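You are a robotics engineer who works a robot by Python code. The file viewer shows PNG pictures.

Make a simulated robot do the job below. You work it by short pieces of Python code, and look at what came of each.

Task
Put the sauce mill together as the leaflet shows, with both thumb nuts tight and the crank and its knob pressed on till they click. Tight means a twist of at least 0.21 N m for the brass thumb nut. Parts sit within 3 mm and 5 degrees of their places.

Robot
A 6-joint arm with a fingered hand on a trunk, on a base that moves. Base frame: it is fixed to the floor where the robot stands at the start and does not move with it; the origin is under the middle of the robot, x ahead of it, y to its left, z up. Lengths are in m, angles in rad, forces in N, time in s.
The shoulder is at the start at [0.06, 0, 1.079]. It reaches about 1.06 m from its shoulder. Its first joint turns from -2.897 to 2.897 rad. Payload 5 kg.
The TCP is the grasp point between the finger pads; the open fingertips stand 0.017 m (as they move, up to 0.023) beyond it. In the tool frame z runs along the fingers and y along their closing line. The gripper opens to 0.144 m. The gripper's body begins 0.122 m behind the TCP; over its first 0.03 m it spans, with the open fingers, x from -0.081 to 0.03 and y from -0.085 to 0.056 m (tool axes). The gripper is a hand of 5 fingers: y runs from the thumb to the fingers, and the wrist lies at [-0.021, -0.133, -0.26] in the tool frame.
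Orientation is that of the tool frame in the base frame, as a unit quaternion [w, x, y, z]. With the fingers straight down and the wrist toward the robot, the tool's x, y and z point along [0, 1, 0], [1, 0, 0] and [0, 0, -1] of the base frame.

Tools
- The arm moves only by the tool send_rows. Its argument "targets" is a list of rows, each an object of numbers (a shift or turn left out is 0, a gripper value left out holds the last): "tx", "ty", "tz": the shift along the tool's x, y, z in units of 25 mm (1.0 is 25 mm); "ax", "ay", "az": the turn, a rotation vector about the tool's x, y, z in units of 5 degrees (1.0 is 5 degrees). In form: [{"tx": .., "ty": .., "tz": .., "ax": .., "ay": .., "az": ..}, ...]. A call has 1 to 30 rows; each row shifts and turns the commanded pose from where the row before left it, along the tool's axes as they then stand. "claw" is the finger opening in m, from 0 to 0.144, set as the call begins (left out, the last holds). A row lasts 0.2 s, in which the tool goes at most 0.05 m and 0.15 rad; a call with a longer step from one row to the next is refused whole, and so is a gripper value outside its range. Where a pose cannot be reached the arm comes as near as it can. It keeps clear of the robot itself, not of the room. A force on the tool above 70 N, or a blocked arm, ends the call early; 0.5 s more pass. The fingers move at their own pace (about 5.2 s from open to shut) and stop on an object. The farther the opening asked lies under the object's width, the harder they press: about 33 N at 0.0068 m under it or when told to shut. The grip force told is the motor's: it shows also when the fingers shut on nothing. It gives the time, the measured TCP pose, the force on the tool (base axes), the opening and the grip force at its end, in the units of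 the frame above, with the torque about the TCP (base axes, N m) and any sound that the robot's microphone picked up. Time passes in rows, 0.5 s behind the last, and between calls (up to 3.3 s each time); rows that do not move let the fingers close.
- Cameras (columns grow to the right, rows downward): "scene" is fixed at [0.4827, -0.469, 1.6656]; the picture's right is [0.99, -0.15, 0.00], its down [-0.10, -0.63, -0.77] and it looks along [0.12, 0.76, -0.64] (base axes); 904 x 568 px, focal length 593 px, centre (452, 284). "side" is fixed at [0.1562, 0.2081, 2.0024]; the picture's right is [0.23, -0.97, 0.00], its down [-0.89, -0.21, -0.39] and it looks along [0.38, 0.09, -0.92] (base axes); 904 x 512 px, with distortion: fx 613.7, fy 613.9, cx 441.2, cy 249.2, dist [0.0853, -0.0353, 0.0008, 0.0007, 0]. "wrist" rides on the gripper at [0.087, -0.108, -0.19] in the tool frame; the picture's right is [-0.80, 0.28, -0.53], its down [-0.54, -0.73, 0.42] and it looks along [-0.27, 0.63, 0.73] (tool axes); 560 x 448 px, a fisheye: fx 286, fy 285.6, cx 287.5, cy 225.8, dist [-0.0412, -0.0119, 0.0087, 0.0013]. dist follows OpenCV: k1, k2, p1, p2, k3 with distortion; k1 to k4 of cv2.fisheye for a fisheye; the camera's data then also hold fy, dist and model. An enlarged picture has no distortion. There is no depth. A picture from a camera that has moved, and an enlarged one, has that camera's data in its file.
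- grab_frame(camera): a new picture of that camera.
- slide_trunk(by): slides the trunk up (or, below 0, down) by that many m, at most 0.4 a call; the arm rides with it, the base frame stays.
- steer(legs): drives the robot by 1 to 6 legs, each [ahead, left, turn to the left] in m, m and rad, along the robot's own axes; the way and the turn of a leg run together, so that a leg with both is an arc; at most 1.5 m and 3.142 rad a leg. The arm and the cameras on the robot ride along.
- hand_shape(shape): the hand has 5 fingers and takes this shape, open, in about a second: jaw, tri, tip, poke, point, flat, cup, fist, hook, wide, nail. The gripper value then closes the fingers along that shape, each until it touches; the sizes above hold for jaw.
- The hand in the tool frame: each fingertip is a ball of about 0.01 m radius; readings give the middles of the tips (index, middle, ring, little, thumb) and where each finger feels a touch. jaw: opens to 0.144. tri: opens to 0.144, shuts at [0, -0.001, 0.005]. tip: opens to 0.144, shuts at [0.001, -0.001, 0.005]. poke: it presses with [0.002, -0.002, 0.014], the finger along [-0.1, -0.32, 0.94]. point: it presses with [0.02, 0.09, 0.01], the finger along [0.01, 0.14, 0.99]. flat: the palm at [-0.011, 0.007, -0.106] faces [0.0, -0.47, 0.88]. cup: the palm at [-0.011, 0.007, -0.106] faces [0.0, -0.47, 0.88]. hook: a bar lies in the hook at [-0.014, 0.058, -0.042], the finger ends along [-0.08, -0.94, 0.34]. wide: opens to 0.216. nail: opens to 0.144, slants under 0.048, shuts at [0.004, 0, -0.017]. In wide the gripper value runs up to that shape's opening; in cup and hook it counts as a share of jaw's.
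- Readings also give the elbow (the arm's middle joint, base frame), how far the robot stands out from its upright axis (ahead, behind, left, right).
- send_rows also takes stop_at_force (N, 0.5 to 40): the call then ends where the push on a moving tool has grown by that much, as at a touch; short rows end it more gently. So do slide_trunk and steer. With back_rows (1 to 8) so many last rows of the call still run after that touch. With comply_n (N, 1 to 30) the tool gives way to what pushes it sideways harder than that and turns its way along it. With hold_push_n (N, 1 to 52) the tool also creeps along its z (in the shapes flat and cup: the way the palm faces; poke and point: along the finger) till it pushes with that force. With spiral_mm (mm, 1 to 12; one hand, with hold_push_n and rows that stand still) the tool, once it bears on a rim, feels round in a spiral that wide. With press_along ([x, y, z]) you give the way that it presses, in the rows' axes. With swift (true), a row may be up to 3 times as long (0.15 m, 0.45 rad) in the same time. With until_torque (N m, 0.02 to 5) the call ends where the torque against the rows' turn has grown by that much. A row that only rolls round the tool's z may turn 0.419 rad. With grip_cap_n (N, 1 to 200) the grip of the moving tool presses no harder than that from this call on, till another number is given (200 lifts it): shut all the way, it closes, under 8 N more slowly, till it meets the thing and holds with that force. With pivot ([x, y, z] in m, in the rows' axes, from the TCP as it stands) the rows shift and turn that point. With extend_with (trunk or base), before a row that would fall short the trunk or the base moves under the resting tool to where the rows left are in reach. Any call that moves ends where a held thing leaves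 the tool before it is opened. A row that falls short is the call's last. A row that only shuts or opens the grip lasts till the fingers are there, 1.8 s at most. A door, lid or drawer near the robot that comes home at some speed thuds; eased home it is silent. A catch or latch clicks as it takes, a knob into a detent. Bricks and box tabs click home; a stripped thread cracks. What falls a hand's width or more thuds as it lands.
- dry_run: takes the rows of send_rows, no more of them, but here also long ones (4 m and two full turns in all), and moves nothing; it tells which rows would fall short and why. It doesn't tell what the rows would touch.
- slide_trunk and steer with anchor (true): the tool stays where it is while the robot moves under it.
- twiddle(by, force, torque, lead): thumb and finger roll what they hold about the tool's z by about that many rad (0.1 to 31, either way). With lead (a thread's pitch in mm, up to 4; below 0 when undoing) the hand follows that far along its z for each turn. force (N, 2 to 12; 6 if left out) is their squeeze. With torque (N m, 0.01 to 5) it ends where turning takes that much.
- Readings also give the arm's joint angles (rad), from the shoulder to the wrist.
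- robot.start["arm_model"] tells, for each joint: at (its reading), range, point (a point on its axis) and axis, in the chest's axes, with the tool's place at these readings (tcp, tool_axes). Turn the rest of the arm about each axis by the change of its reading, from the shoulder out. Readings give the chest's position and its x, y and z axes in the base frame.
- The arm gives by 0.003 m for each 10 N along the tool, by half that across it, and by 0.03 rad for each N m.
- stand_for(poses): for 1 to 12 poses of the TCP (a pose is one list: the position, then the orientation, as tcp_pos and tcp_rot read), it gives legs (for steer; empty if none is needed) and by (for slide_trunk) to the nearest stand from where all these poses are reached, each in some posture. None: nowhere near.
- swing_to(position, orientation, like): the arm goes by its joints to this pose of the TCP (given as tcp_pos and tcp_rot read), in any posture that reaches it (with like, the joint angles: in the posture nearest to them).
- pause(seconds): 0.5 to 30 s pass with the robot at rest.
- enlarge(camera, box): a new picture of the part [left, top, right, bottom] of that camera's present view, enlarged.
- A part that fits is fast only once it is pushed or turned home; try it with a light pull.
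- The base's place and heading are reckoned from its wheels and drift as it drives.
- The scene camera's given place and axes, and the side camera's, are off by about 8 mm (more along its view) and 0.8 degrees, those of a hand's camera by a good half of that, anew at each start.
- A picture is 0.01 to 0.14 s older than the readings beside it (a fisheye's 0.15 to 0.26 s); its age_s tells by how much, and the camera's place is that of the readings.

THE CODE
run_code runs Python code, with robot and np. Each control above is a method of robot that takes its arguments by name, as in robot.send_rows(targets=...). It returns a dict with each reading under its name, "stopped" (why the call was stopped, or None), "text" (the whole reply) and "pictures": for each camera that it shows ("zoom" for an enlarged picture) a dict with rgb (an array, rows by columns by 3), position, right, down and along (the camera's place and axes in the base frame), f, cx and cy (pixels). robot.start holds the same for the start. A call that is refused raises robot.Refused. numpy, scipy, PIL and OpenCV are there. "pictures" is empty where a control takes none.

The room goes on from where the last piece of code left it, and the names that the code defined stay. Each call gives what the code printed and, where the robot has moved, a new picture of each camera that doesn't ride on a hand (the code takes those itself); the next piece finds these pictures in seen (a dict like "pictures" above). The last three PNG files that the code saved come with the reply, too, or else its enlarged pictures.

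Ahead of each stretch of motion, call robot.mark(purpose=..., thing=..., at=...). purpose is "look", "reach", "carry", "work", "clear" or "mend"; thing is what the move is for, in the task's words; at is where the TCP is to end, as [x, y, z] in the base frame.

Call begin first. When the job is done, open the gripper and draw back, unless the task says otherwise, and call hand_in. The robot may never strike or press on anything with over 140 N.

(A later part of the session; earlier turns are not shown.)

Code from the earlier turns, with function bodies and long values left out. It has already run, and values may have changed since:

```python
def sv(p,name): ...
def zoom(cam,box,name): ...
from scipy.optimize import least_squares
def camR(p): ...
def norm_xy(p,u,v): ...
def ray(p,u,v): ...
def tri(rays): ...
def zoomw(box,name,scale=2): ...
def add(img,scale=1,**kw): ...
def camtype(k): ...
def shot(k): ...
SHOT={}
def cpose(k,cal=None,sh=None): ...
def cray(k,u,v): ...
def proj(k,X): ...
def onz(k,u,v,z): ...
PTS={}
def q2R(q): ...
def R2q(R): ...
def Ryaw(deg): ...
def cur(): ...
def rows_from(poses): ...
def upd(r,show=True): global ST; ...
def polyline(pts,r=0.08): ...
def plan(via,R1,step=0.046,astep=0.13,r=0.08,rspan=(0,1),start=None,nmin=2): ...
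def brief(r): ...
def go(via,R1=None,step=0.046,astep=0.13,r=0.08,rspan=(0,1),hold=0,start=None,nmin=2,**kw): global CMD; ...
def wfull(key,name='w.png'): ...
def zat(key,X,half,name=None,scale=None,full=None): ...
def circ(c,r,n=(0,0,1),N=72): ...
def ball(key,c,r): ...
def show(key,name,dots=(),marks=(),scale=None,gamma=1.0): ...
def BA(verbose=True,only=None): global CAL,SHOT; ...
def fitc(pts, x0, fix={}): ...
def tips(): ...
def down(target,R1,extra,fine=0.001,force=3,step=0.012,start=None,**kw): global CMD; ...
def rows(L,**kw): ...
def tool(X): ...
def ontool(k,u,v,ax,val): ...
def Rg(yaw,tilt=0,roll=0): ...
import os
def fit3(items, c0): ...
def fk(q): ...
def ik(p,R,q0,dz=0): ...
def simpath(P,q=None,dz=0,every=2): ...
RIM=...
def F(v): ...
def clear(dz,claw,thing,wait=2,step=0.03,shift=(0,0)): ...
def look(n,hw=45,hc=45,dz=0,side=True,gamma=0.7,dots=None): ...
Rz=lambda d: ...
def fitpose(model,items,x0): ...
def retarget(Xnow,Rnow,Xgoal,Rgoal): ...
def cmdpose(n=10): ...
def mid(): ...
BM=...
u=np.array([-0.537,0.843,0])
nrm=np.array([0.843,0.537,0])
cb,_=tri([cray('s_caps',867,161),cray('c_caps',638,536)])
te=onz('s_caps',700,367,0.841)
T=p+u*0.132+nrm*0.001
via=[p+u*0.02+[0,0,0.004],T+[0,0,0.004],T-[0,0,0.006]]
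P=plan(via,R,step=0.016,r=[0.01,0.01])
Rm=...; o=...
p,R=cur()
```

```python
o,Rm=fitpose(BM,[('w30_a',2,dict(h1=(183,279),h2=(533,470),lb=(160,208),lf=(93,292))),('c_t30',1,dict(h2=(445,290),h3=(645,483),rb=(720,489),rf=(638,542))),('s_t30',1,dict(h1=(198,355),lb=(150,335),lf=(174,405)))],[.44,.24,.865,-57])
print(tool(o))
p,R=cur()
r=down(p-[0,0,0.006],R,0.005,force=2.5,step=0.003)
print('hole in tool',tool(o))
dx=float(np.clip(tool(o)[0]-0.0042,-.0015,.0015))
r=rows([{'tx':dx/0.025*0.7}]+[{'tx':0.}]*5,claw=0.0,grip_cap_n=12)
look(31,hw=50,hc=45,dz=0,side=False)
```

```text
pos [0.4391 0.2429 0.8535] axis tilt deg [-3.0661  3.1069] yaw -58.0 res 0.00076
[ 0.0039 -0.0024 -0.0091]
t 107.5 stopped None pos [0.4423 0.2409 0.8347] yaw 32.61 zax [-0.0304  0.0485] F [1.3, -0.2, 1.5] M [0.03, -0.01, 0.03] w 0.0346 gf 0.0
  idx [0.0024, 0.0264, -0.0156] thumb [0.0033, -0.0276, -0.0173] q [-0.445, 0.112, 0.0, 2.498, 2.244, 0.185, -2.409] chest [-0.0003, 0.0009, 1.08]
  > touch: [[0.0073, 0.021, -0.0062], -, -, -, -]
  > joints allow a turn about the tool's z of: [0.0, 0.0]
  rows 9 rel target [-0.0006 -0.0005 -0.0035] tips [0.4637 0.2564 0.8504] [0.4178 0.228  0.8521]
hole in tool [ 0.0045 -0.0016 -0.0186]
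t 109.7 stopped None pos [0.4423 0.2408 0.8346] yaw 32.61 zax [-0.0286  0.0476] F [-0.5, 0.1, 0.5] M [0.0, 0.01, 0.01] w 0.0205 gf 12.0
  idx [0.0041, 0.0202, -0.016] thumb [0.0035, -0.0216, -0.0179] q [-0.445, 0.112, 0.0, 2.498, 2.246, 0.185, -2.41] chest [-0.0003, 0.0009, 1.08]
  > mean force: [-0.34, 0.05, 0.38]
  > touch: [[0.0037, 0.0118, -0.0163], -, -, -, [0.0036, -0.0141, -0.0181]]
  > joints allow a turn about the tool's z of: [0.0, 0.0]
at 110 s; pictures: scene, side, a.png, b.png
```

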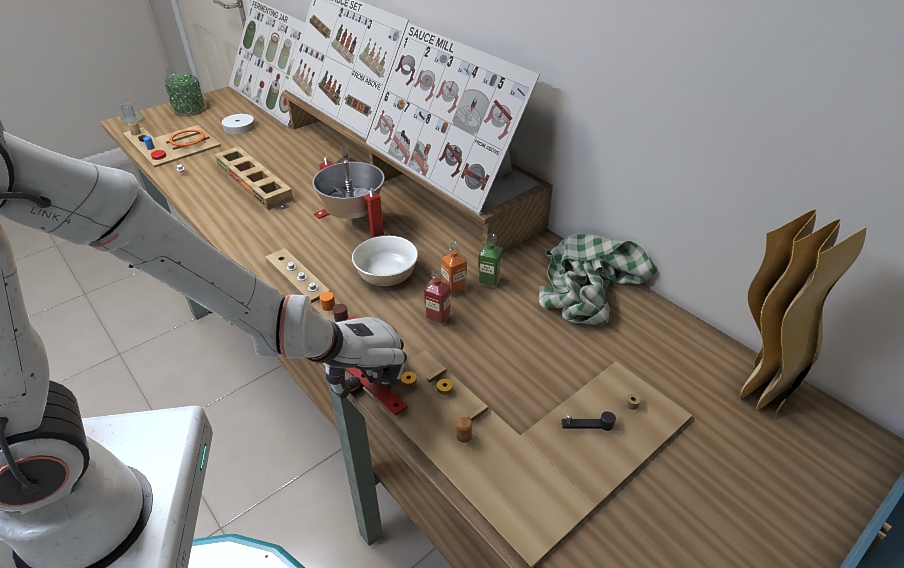

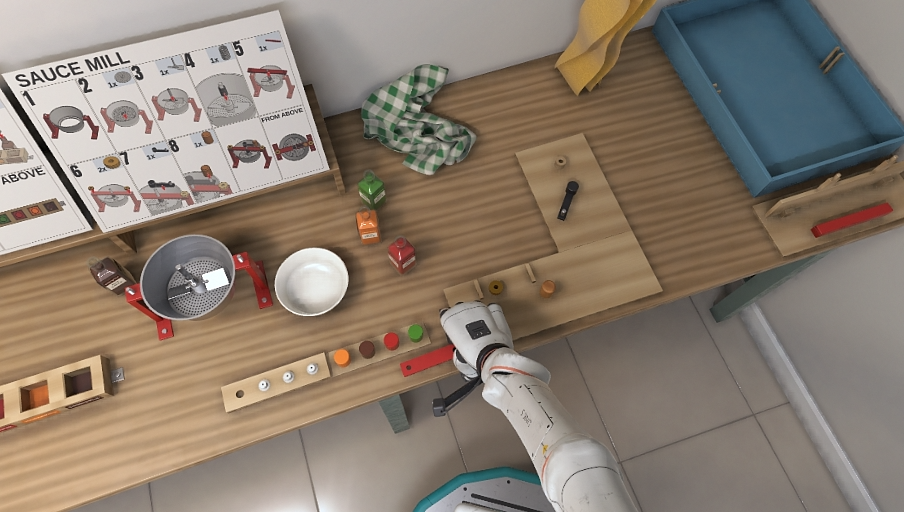

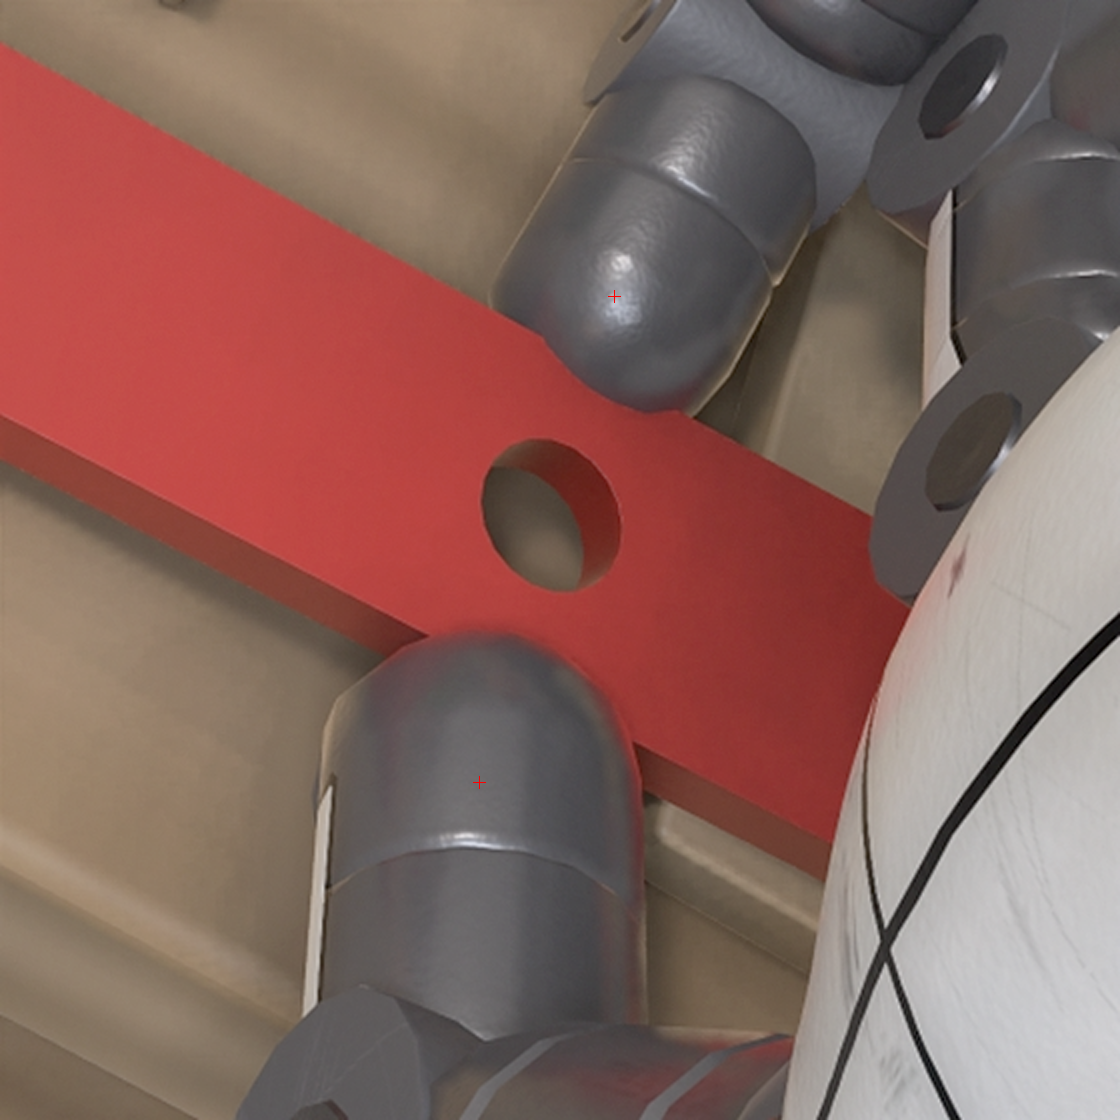

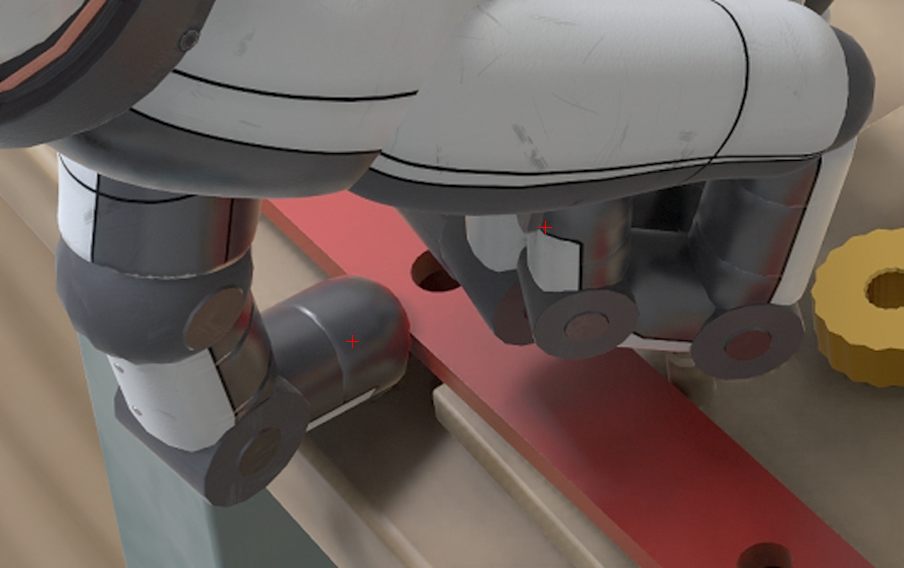

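```python
robot.mark(purpose='carry',thing='cross bar',at=[0.436,0.731,0.96])
p,R=cur()
r=go([p+[0,0,0.045]],R,step=0.009,hold=1)
look(32,hw=130,hc=70,dz=0)
```

```text
t 112.1 stopped None pos [0.4433 0.2421 0.8798] yaw 32.61 zax [-0.0286  0.0476] F [-0.6, -0.1, -1.0] M [0.02, -0.01, 0.01] w 0.0203 gf 11.7
  idx [0.0041, 0.0202, -0.016] thumb [0.0035, -0.0216, -0.0179] q [-0.445, -0.017, 0.0, 2.482, 1.22, 0.145, -1.354] chest [-0.0003, 0.0009, 1.08]
  > touch: [[0.004, 0.0119, -0.0165], -, -, -, [0.0044, -0.0136, -0.0177]]
  > joints allow a turn about the tool's z of: [0.0, -1.92]
  rows 11 err [0.001  0.0013 0.0002]
at 112 s; pictures: scene, side, a.png, b.png, c.png
```

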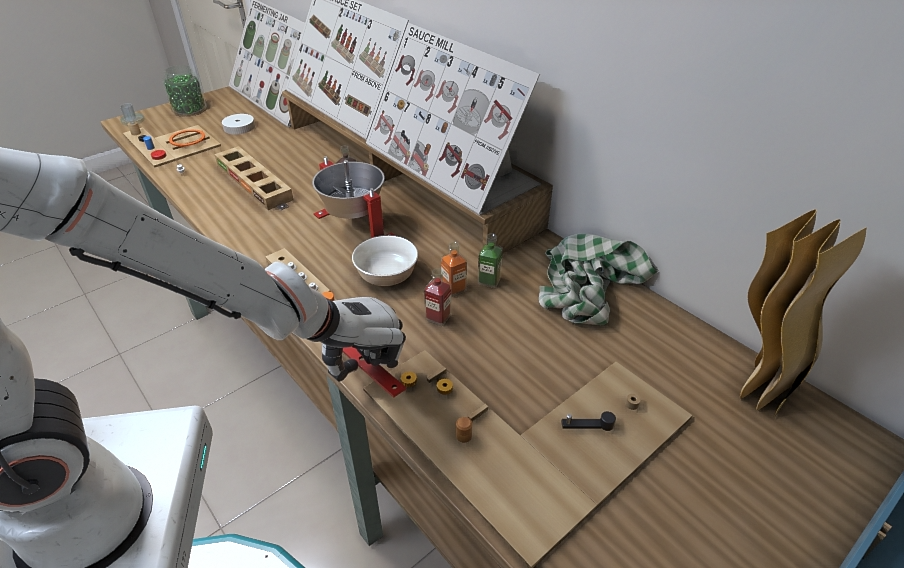

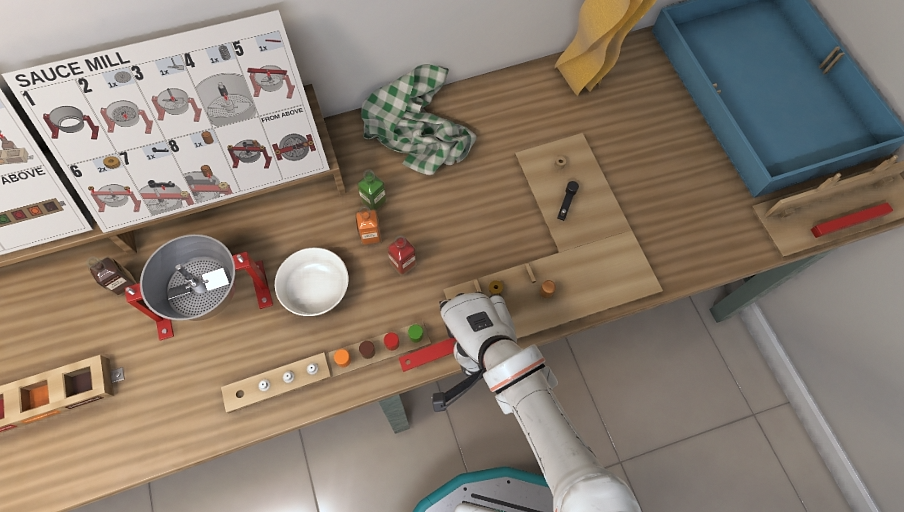

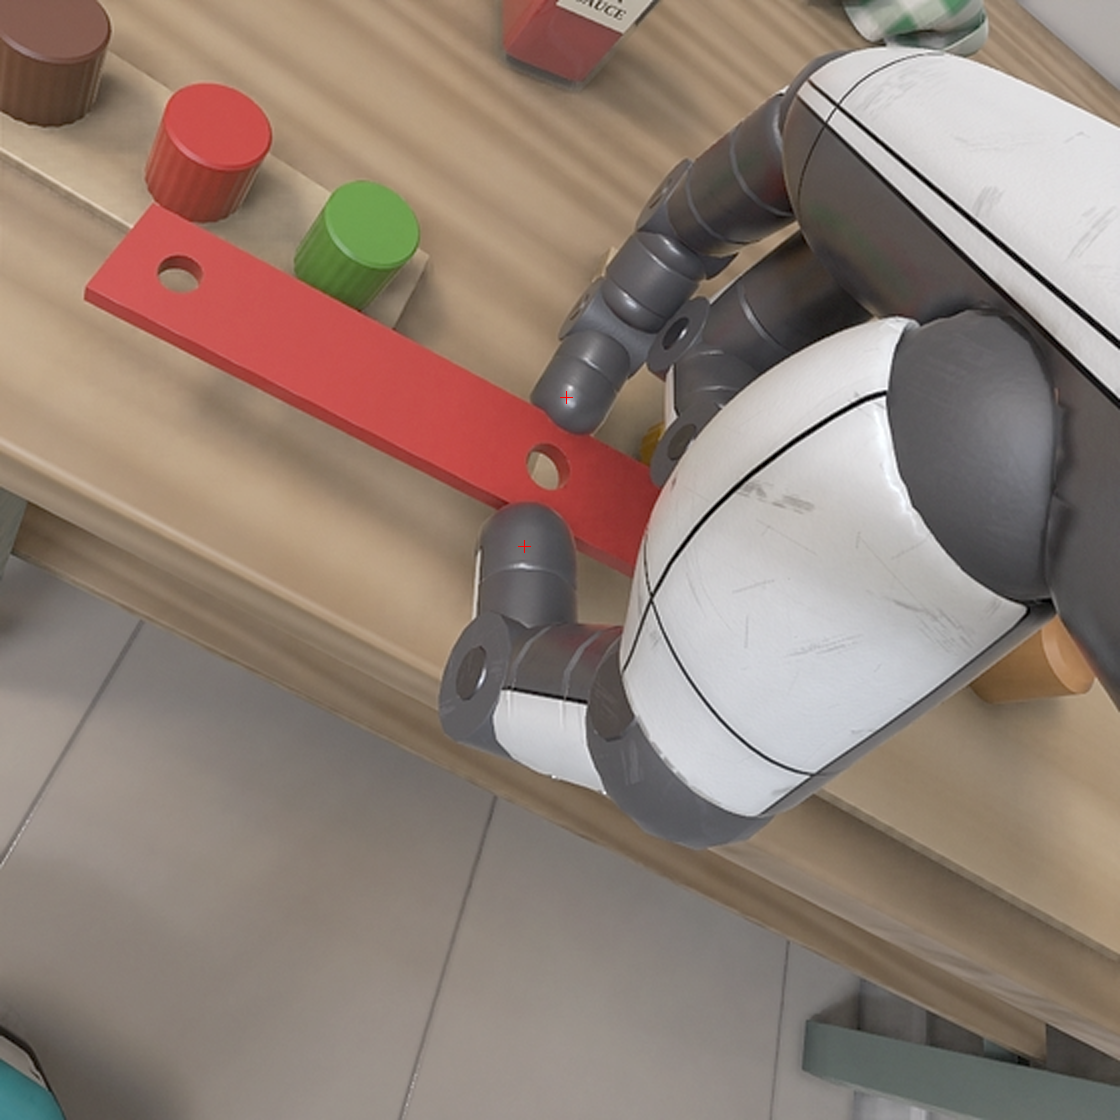

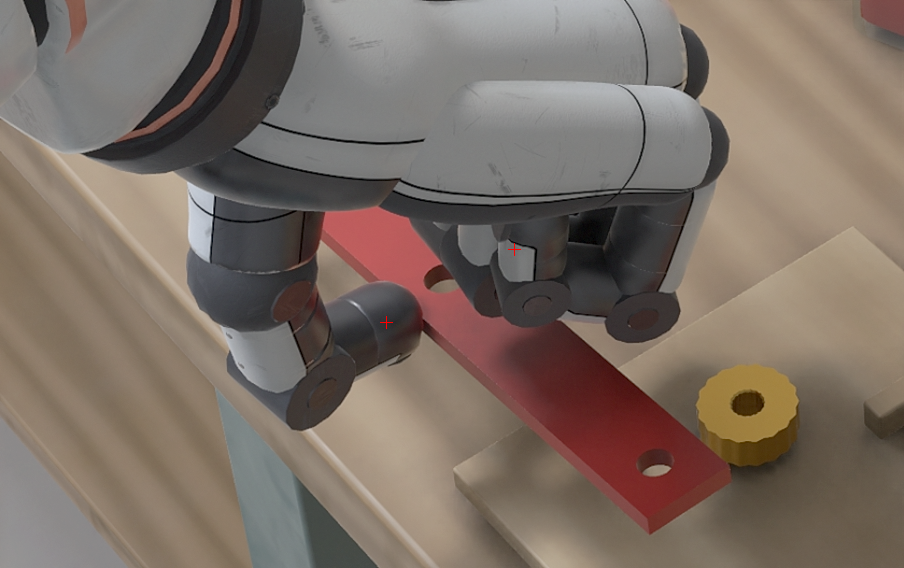

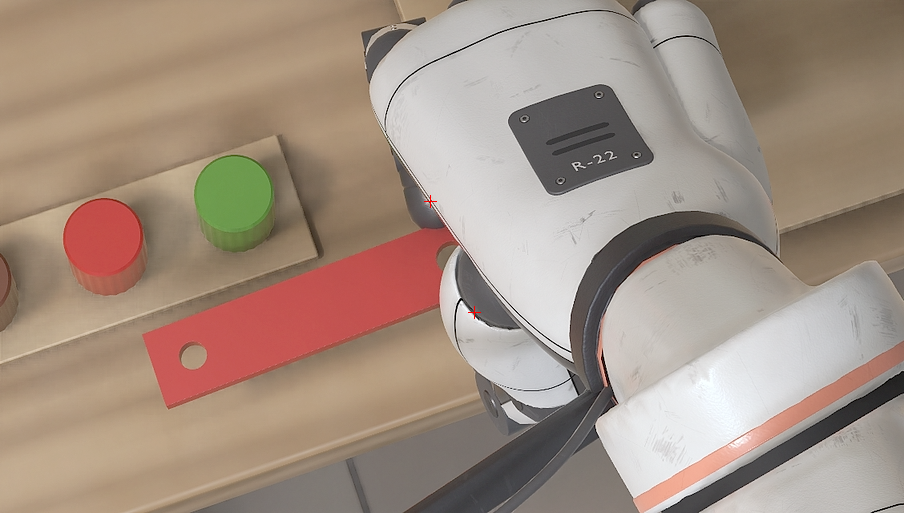

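```python
o,Rm=fitpose(BM,[('w32_a',2,dict(h1=(180,274),h2=(548,467),lb=(155,202),lf=(85,289))),('c_t32',1,dict(h3=(655,463),rb=(731,469),rf=(648,520))),('s_t32',1,dict(h1=(193,355),lb=(142,334),lf=(168,407)))],[.44,.24,.9,-57])
print(tool(o)); 
show('s_r2','x.png',[circ(PTS['shaft'],.0037,N=20)]); os.remove('x.png')
assert abs(Rm[2,0])<0.17
T,R1=retarget(o,Rm,[0.4338,0.7304,1.04],Rz(-58.2))
st=cmdpose(20); via=[st[0]+[0,0.01,0.12],[0.44,0.50,T[2]+0.02],T+[0,0,0.02],T]
P=plan(via,R1,step=0.035,r=[0.08,0.1,0.02],rspan=(0.1,0.9),start=st); print(len(P)); q=simpath(P,every=3)
d=robot.dry_run(targets=rows_from(P))['text'].splitlines()[0]; print(d)
if d.startswith('every'):
    r=go(via,R1,step=0.035,r=[0.08,0.1,0.02],rspan=(0.1,0.9),start=st,hold=2)
    look(33,hw=110,hc=55,dz=-0.015,gamma=1); cmdpose()
```

```text
pos [0.4399 0.2438 0.8999] axis tilt deg [-2.3159  4.0872] yaw -57.0 res 0.0007
[ 0.0044 -0.002  -0.0198]
cmd-meas [-0.0003 -0.0003 -0.0012  0.0059  0.0069  0.0016] rms 0.00058
22
0 [0.443 0.242 0.879] [-0.44 -0.01  2.47  1.23  0.15 -1.37] 0.0
3 [0.443 0.245 0.92 ] [-0.45 -0.1   2.44  0.56  0.24 -0.73] 0.0
6 [0.442 0.294 1.   ] [-0.57 -0.18  2.29  0.04  0.45 -0.21] 0.0
9 [0.441 0.396 1.022] [-0.77 -0.03  2.09 -0.26  0.51  0.21] 0.0
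12 [0.44  0.5   1.036] [-0.92  0.16  1.83 -0.43  0.61  0.44] 0.0
15 [0.438 0.604 1.04 ] [-1.03  0.38  1.53 -0.52  0.72  0.54] 0.0
18 [0.437 0.702 1.04 ] [-1.11  0.64  1.14 -0.57  0.89  0.55] 0.0
21 [0.436 0.73  1.02 ] [-1.13  0.74  1.03 -0.59  0.91  0.56] 0.0
every row is in reach
t 117.5 stopped None pos [0.4367 0.7319 1.0176] yaw 31.38 zax [-0.0614  0.1191] F [0.2, -0.1, -0.7] M [0.02, -0.02, -0.02] w 0.0203 gf 12.1
  idx [0.0041, 0.0202, -0.016] thumb [0.0035, -0.0216, -0.0179] q [-1.129, 0.733, 0.0, 1.037, -0.595, 0.909, 0.564] chest [0.0009, 0.0031, 1.0785]
  > mean force: [0.19, -0.33, -1.02]
  > touch: [[0.0039, 0.0125, -0.0163], -, -, -, [0.0044, -0.0141, -0.0188]]
  > joints allow a turn about the tool's z of: [0.524, -1.396]
  rows 23 err [ 0.0003  0.0018 -0.0022]
cmd-meas [ 0.0001 -0.0013  0.0007  0.0034  0.0033  0.0002] rms 0.00051
at 117 s; pictures: scene, side, a.png, b.png, c.png
```

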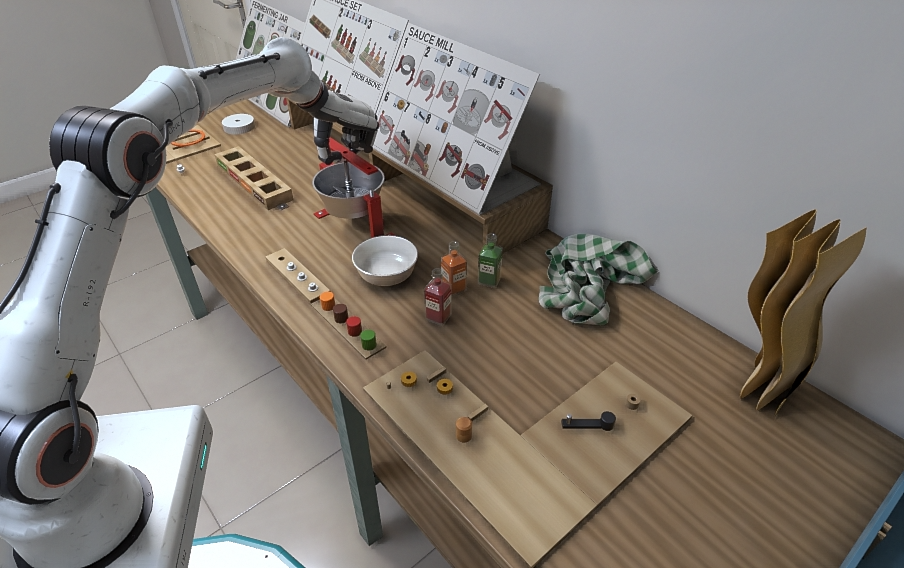

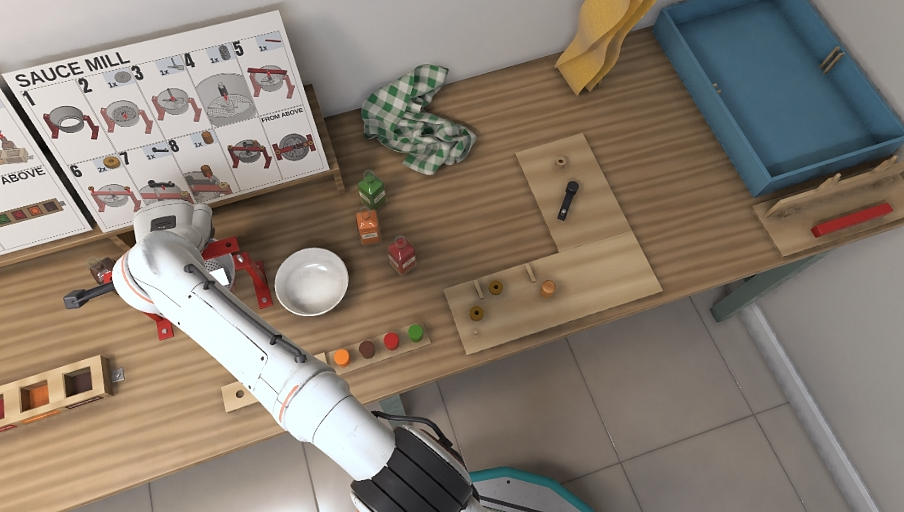

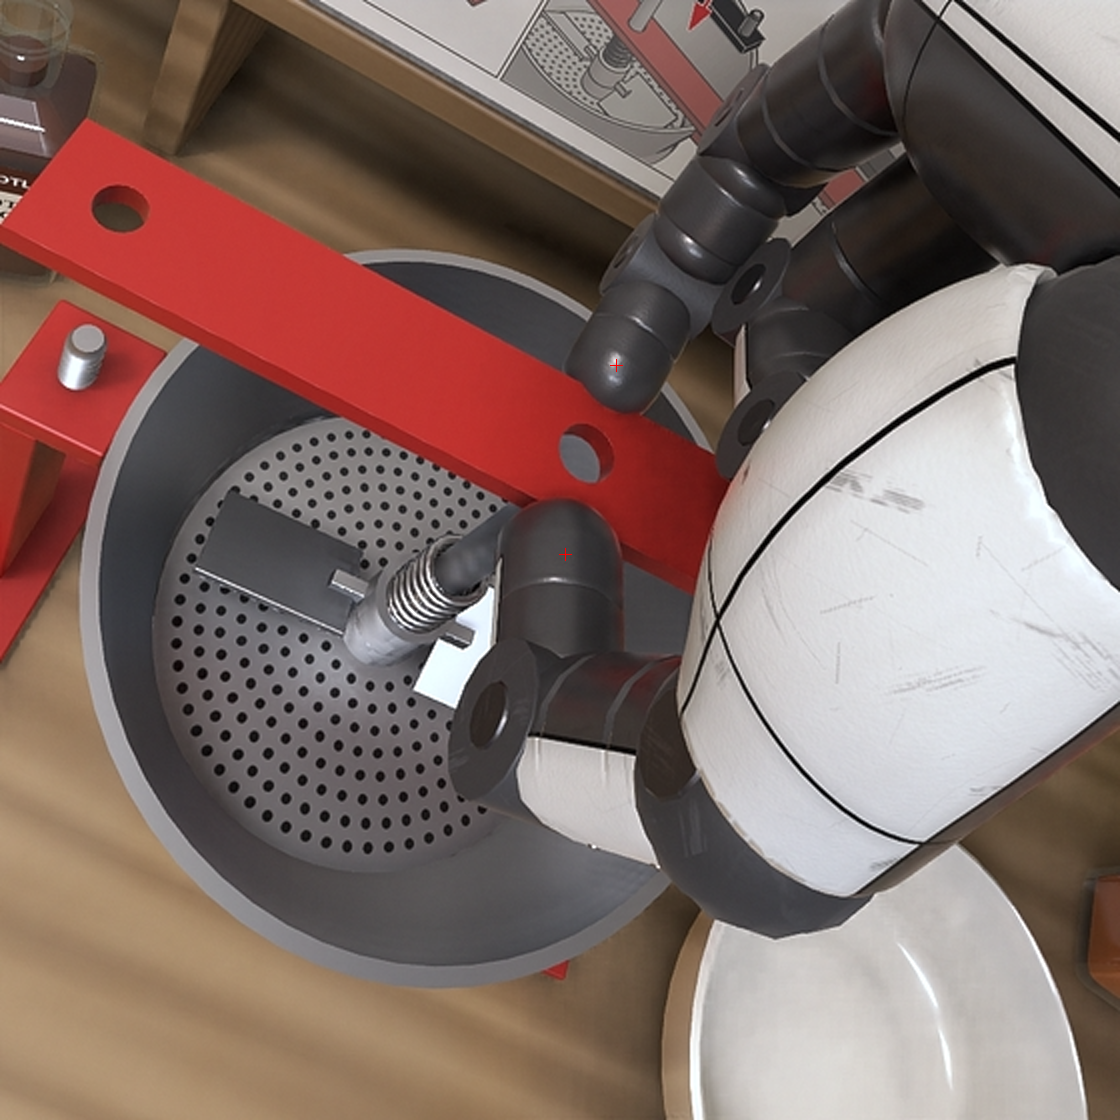

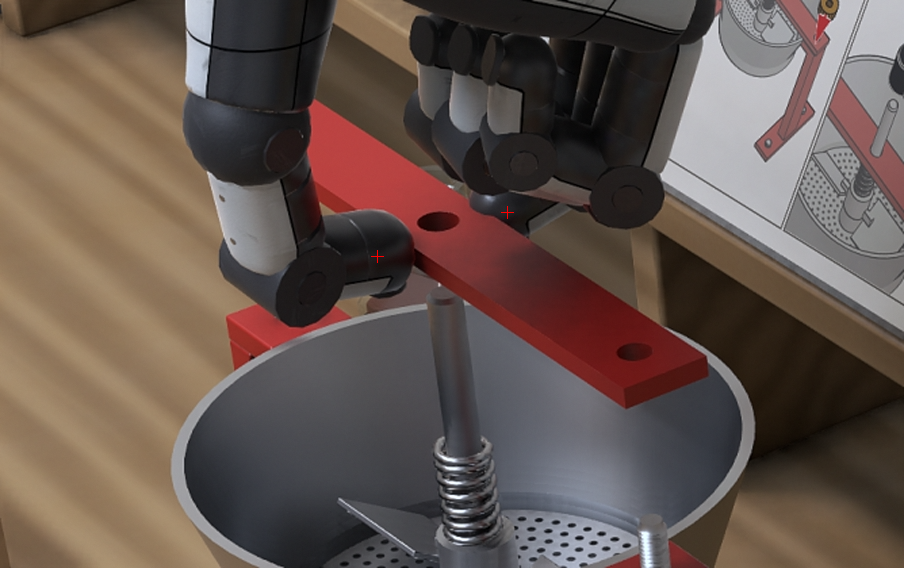

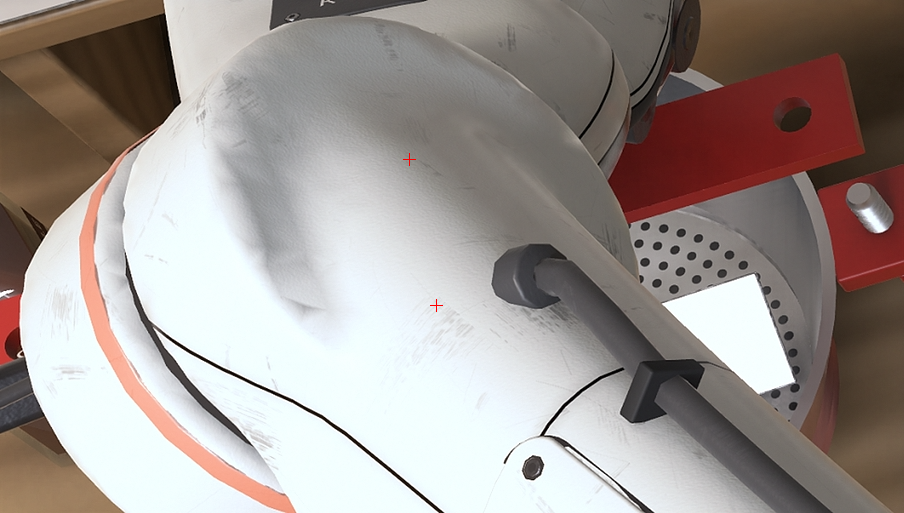

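```python
add('w23_a',2,studL=(182,67)); add('w33_a',2,studL=(87,338))
o,Rm=fitpose(BM,[('w33_a',2,dict(h1=(121,209),h2=(586,453),lb=(86,118))),('c_t33',1,dict(h2=(437,221),h3=(634,351),rb=(706,355),rf=(625,387))),('s_t33',1,dict(h3=(792,114),rb=(838,53),rf=(857,143)))],[.44,.73,1.04,-57])
print(tool(o),'h1-studL',o+Rm@BM['h1']-PTS['studL'],'h3-studR',o+Rm@BM['h3']-PTS['studR'],'h2-shaft',o-PTS['shaft'])
print('studL seen now',onz('w33_a',87/2,338/2,PTS['studL'][2])-PTS['studL'])
print('h3 tri',tri([cray('c_t33',634,351),cray('s_t33',792,114)]),'h2 tri',tri([cray('c_t33',437,221),cray('w33_a',586/2,453/2)]))
show('s_r2','a.png',[circ(PTS['shaft'],.0037,N=20)]); zat('c_t',PTS['shaft'],22); show('c_t','b.png',[circ(PTS['shaft'],.0037,N=20),circ(o,.0055,N=30)],gamma=.7)
```

```text
pos [0.4335 0.7333 1.0381] axis tilt deg [0.3594 0.7403] yaw -57.6 res 0.00139
[ 0.0056 -0.0018 -0.02  ] h1-studL [-0.001   0.0014  0.0477] h3-studR [0.0003 0.0031 0.049 ] h2-shaft [-0.0002  0.0034  0.0191]
studL seen now [-0.0023 -0.0007  0.    ]
h3 tri (array([0.484 , 0.6532, 1.0395]), [np.float64(0.0002820033880977954), np.float64(0.00028200338809770736)]) h2 tri (array([0.4332, 0.7339, 1.0377]), [np.float64(0.0009374321896564143), np.float64(0.0009374321896564674)])
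at 117 s; pictures: a.png, b.png
```

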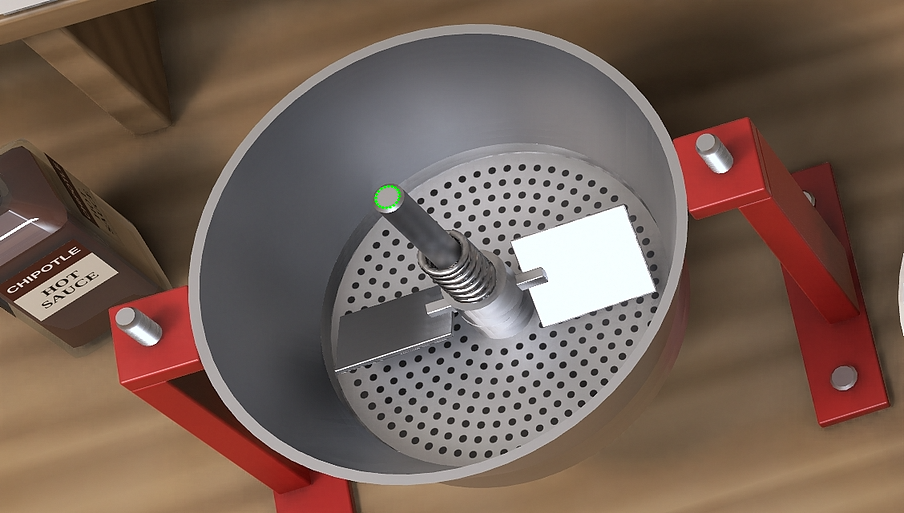

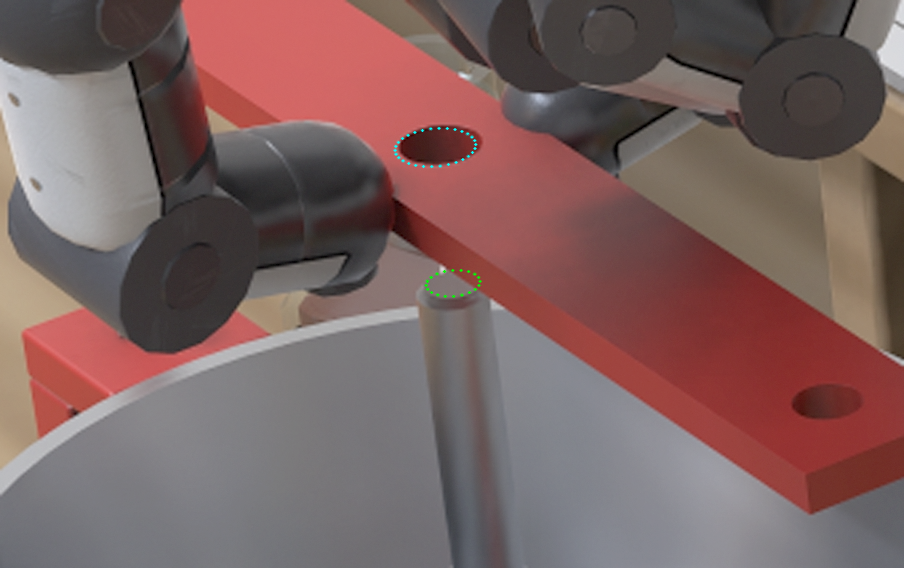

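```python
from scipy.ndimage import map_coordinates,gaussian_filter
BA(only=['studL','studR','shaft','nut1','nut2','knob'])
RIMC,e=fitc(RIM+[('s_mill2',[(188,295),(475,24),(689,205),(405,485)],1),('c_mill2',[(133,235),(470,57),(743,190),(410,369)],1),('w17_a',[(450,59),(13,520),(927,600),(480,1089)],2),('w23_a',[(500,69),(54,510),(520,1037)],2)],[.43,.729,.97,.08]); print(RIMC,e,(PTS['studL']+PTS['studR'])/2)
def anchor(key,pts={},rim=[],scale=2):
    s=shot(key)
    def res(x):
        SHOT[s]=x; out=list(x/np.array([.0007]*3+[.003]*3))
        for n,(u,v) in pts.items():
            o,d=cray(key,u/scale,v/scale); out+=list(np.cross(PTS[n]-o,d)/0.0002)
        for u,v in rim:
            out.append((np.linalg.norm(onz(key,u/scale,v/scale,RIMC[2])[:2]-RIMC[:2])-RIMC[3])/0.0004)
        return out
    r=least_squares(res,np.zeros(6),x_scale=.001); SHOT[s]=r.x; print('shot',r.x,'res',r.fun[6:].round(1))
anchor('w33_a',dict(studL=(87,338)),[(79,590),(440,987),(400,249),(200,870),(640,920),(690,425),(150,385)])
o,Rm=fitpose(BM,[('w33_a',2,dict(h1=(121,209),h2=(586,453),lb=(86,118))),('c_t33',1,dict(h2=(437,221),h3=(634,351),rb=(706,355),rf=(625,387))),('s_t33',1,dict(h3=(792,114),rb=(838,53),rf=(857,143)))],[.44,.73,1.04,-57])
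print(tool(o),'h1-studL',o+Rm@BM['h1']-PTS['studL'],'h3-studR',o+Rm@BM['h3']-PTS['studR'],'h2-shaft',o-PTS['shaft'])
```

```text
rms 0.6007993078838199
{'side': array([ 0.0012,  0.0003, -0.0025,  0.0008,  0.0029,  0.0039]), 'scene': array([ 0.0077, -0.0003, -0.0021, -0.0094, -0.002 , -0.0012]), 'wrist': array([-0.0017, -0.005 , -0.0002,  0.0048,  0.0038, -0.0082])}
{'w0': array([-0.0001, -0.0002, -0.0005,  0.001 , -0.001 ,  0.0011]), 'w1': array([ 0.0002,  0.0003,  0.002 , -0.0009,  0.0003, -0.0015]), 'w10': array([ 0.0003, -0.0002,  0.0001,  0.0005,  0.0007, -0.0001]), 'w11': array([-0.0008,  0.0002, -0.    ,  0.0002,  0.0003, -0.0003]), 'w17': array([-0.0009,  0.0008, -0.0001, -0.0015, -0.0017,  0.    ]), 'w2': array([ 0.0004,  0.    , -0.0005, -0.0006,  0.0007, -0.0003]), 'w23': array([-0.0001,  0.0005, -0.0001, -0.0012, -0.0004, -0.0003]), 'w24': array([ 0.0003, -0.0004, -0.0001,  0.0009,  0.0004, -0.    ]), 'w33': array([ 0.0005, -0.0007,  0.0003,  0.0014,  0.0013,  0.0004]), 'w8': array([-0.0002, -0.0003, -0.    ,  0.0006, -0.0006,  0.0005])}
big lf1 c_leaf [-0.5321  3.0336]
big hub8 c_t8 [-1.4005  2.7772]
prior idx1 [0.0006 0.0001 0.0003]
prior th1 [-0.0007 -0.0008 -0.0006]
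prior idx2 [0.0002 0.0001 0.0002]
prior th2 [-0.0005  0.0003  0.0001]
nut1 [0.5167 0.2195 0.8644] [0.0007 0.0005 0.001 ]
nut2 [0.5772 0.1935 0.8645] [0.0007 0.0005 0.001 ]
knob [0.5943 0.0947 0.8865] [0.0007 0.0005 0.0011]
studL [0.3834 0.8115 0.9903] [0.0008 0.0007 0.0011]
studR [0.483  0.6512 0.9904] [0.0008 0.0007 0.0011]
shaft [0.433  0.7302 1.0196] [0.0008 0.0007 0.001 ]
[0.4333 0.7313 0.9725 0.0812] 0.0016925827152669964 [0.4332 0.7314 0.9903]
shot [ 0.0001 -0.0005 -0.0014  0.0039  0.0049  0.0001] res [ 0.7  0.7  0.5  0.4 -0.5  1.4 -4.6  2.6 -3.8 -2.4]
pos [0.4335 0.7337 1.0395] axis tilt deg [0.3462 0.3506] yaw -58.0 res 0.00032
[ 0.0061 -0.0016 -0.0213] h1-studL [0.0003 0.0019 0.049 ] h3-studR [0.0003 0.0028 0.0493] h2-shaft [0.0005 0.0035 0.0199]
at 117 s; pictures: none, as the robot has not moved
```

```python
T,R1=retarget(o,Rm,[0.4331,0.7305,1.029],Rz(-58.15))
goal=T.copy()
r=go([T],R1,step=0.004)
p,R=cur(); e=goal-p; e[2]=0; print('left',e); cmdpose()
look(34,hw=110,hc=55,dz=-0.015,gamma=1)
```

```text
t 118.5 stopped None pos [0.4365 0.7259 1.0076] yaw 31.36 zax [-0.0559  0.1206] F [0.2, -0.4, -1.0] M [-0.02, 0.01, -0.03] w 0.0203 gf 11.7
  idx [0.0041, 0.0202, -0.016] thumb [0.0035, -0.0216, -0.0179] q [-1.127, 0.717, 0.0, 1.091, -0.602, 0.859, 0.602] chest [0.001, 0.0032, 1.0785]
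  > touch: [[0.0044, 0.0118, -0.015], -, -, -, [0.004, -0.0141, -0.019]]
  > joints allow a turn about the tool's z of: [0.698, -1.396]
  rows 4 err [ 0.0001 -0.0029  0.0005]
left [-0.0001  0.0029  0.    ]
cmd-meas [-0.0002  0.0017  0.0002  0.0008  0.0066  0.0009] rms 0.00053
at 118 s; pictures: scene, side, a.png, b.png, c.png
```

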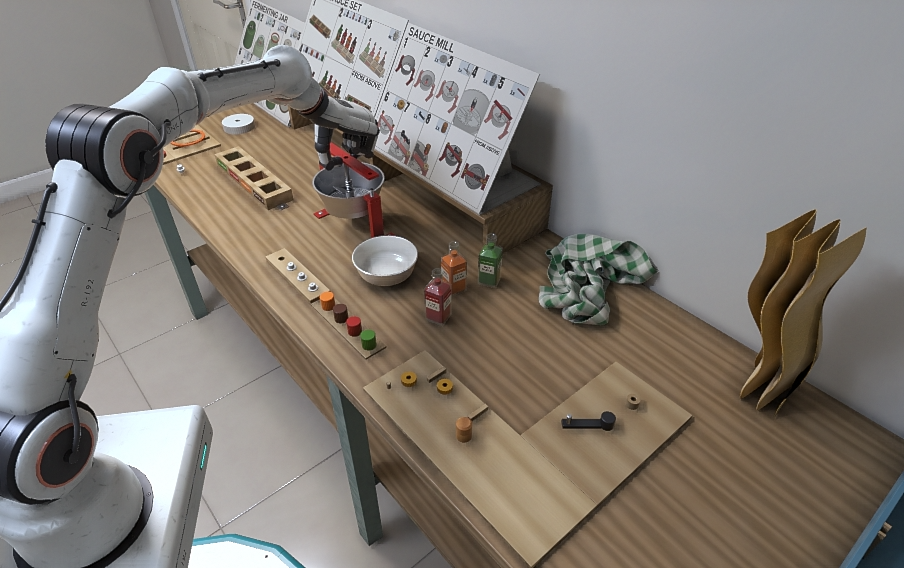

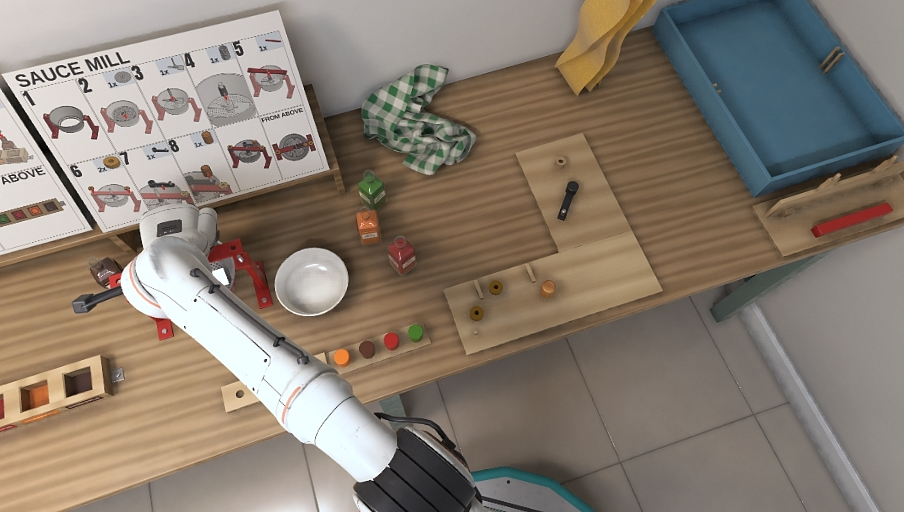

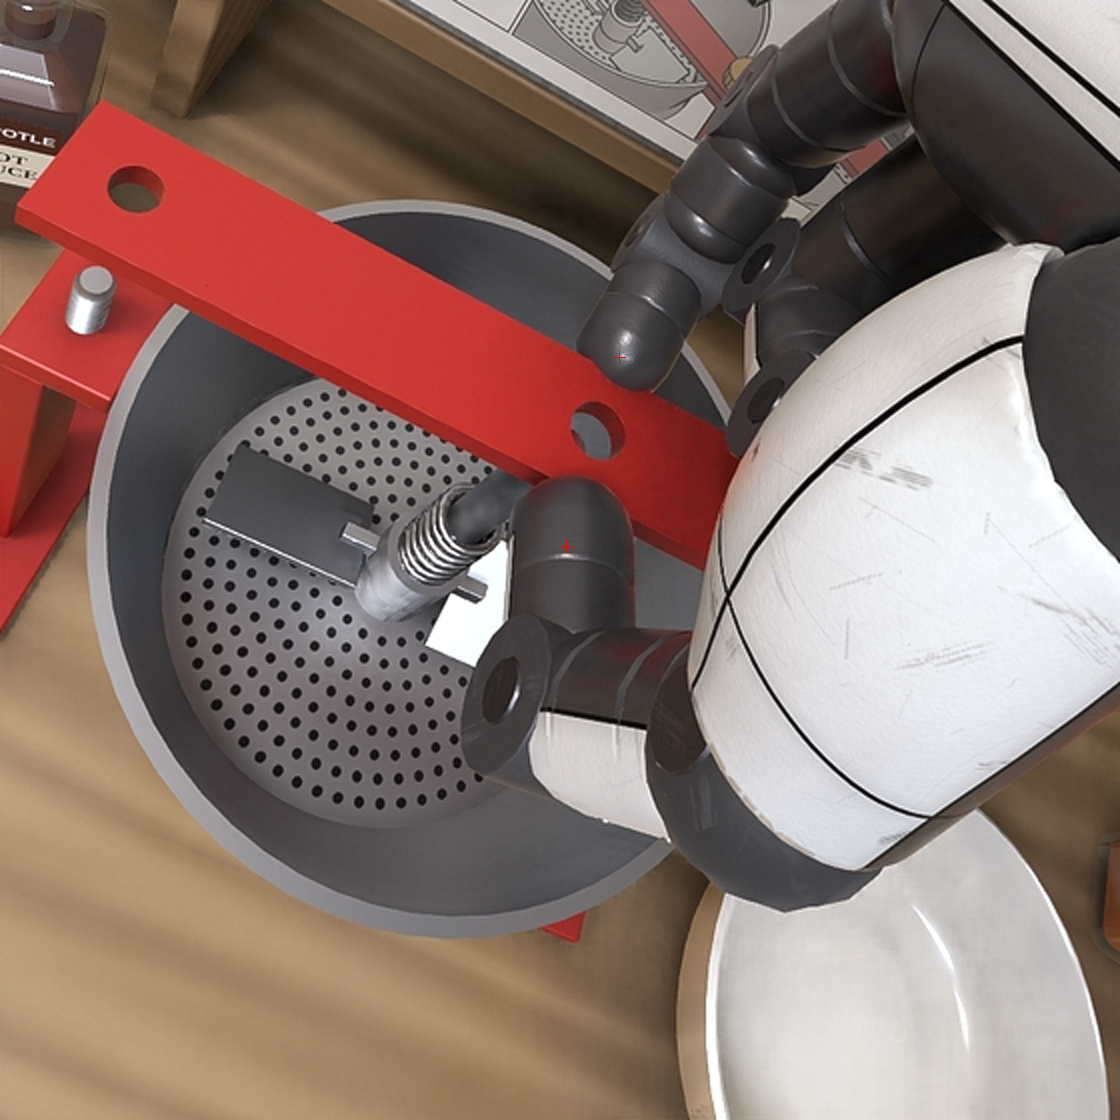

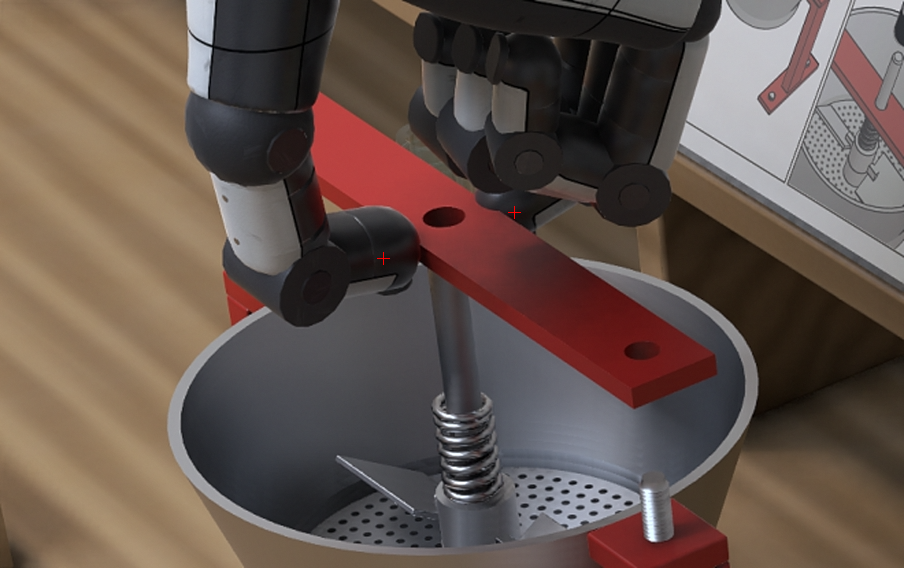

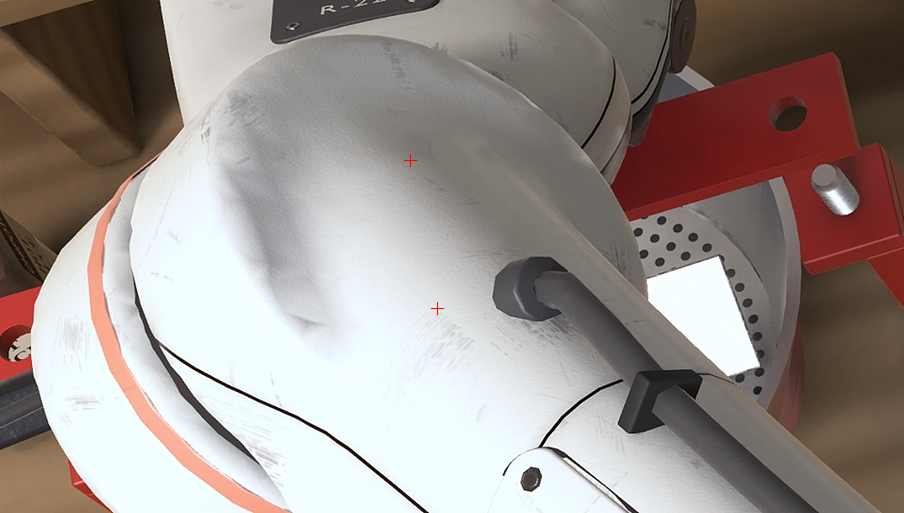

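```python
anchor('w34_a',dict(studL=(96,281)),[(87,520),(450,939),(420,199)])
o,Rm=fitpose(BM,[('w34_a',2,dict(h1=(136,189),h2=(598,431),lb=(103,99),lf=(17,205))),('c_t34',1,dict(h2=(444,217),h3=(641,350),rb=(715,353),rf=(633,388))),('s_t34',1,dict(h3=(787,114),rb=(833,53),rf=(853,143)))],[.44,.73,1.04,-57])
print(tool(o),'h1-studL',o+Rm@BM['h1']-PTS['studL'],'h3-studR',o+Rm@BM['h3']-PTS['studR'],'h2-shaft',o-PTS['shaft'])
```

```text
shot [-0.0004 -0.0005 -0.0011 -0.0008 -0.0019  0.0035] res [-1.2  0.2 -0.3  0.6 -1.7  0.4]
pos [0.4341 0.7291 1.0293] axis tilt deg [-0.5983 -0.0444] yaw -58.2 res 0.00039
[ 0.0068 -0.0001 -0.021 ] h1-studL [ 0.0012 -0.0025  0.0385] h3-studR [ 0.0006 -0.002   0.0393] h2-shaft [ 0.0011 -0.0011  0.0097]
at 118 s; pictures: none, as the robot has not moved
```

```python
p,R=cur(); goal=p+[-0.0007,0.0018,0]
r=down(goal-[0,0,0.0015],R,0.009,fine=0.0015,force=3,step=0.003)
look(35,hw=110,hc=55,dz=-0.015,gamma=1)
```

```text
t 120.5 stopped None pos [0.4354 0.729  0.9979] yaw 31.36 zax [-0.0549  0.1224] F [0.7, 0.8, -0.5] M [0.0, 0.0, 0.01] w 0.0203 gf 12.0
  idx [0.0041, 0.0202, -0.016] thumb [0.0035, -0.0216, -0.0179] q [-1.131, 0.726, 0.0, 1.1, -0.607, 0.838, 0.621] chest [0.0009, 0.0032, 1.0785]
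  > touch: [[0.0035, 0.0117, -0.0165], -, -, -, [0.0032, -0.0139, -0.0182]]
  > joints allow a turn about the tool's z of: [0.698, -1.396]
  rows 8 rel target [-0.0004  0.0013 -0.0082] tips [0.4514 0.741  1.0146] [0.4161 0.7185 1.0157]
at 121 s; pictures: scene, side, a.png, b.png, c.png
```

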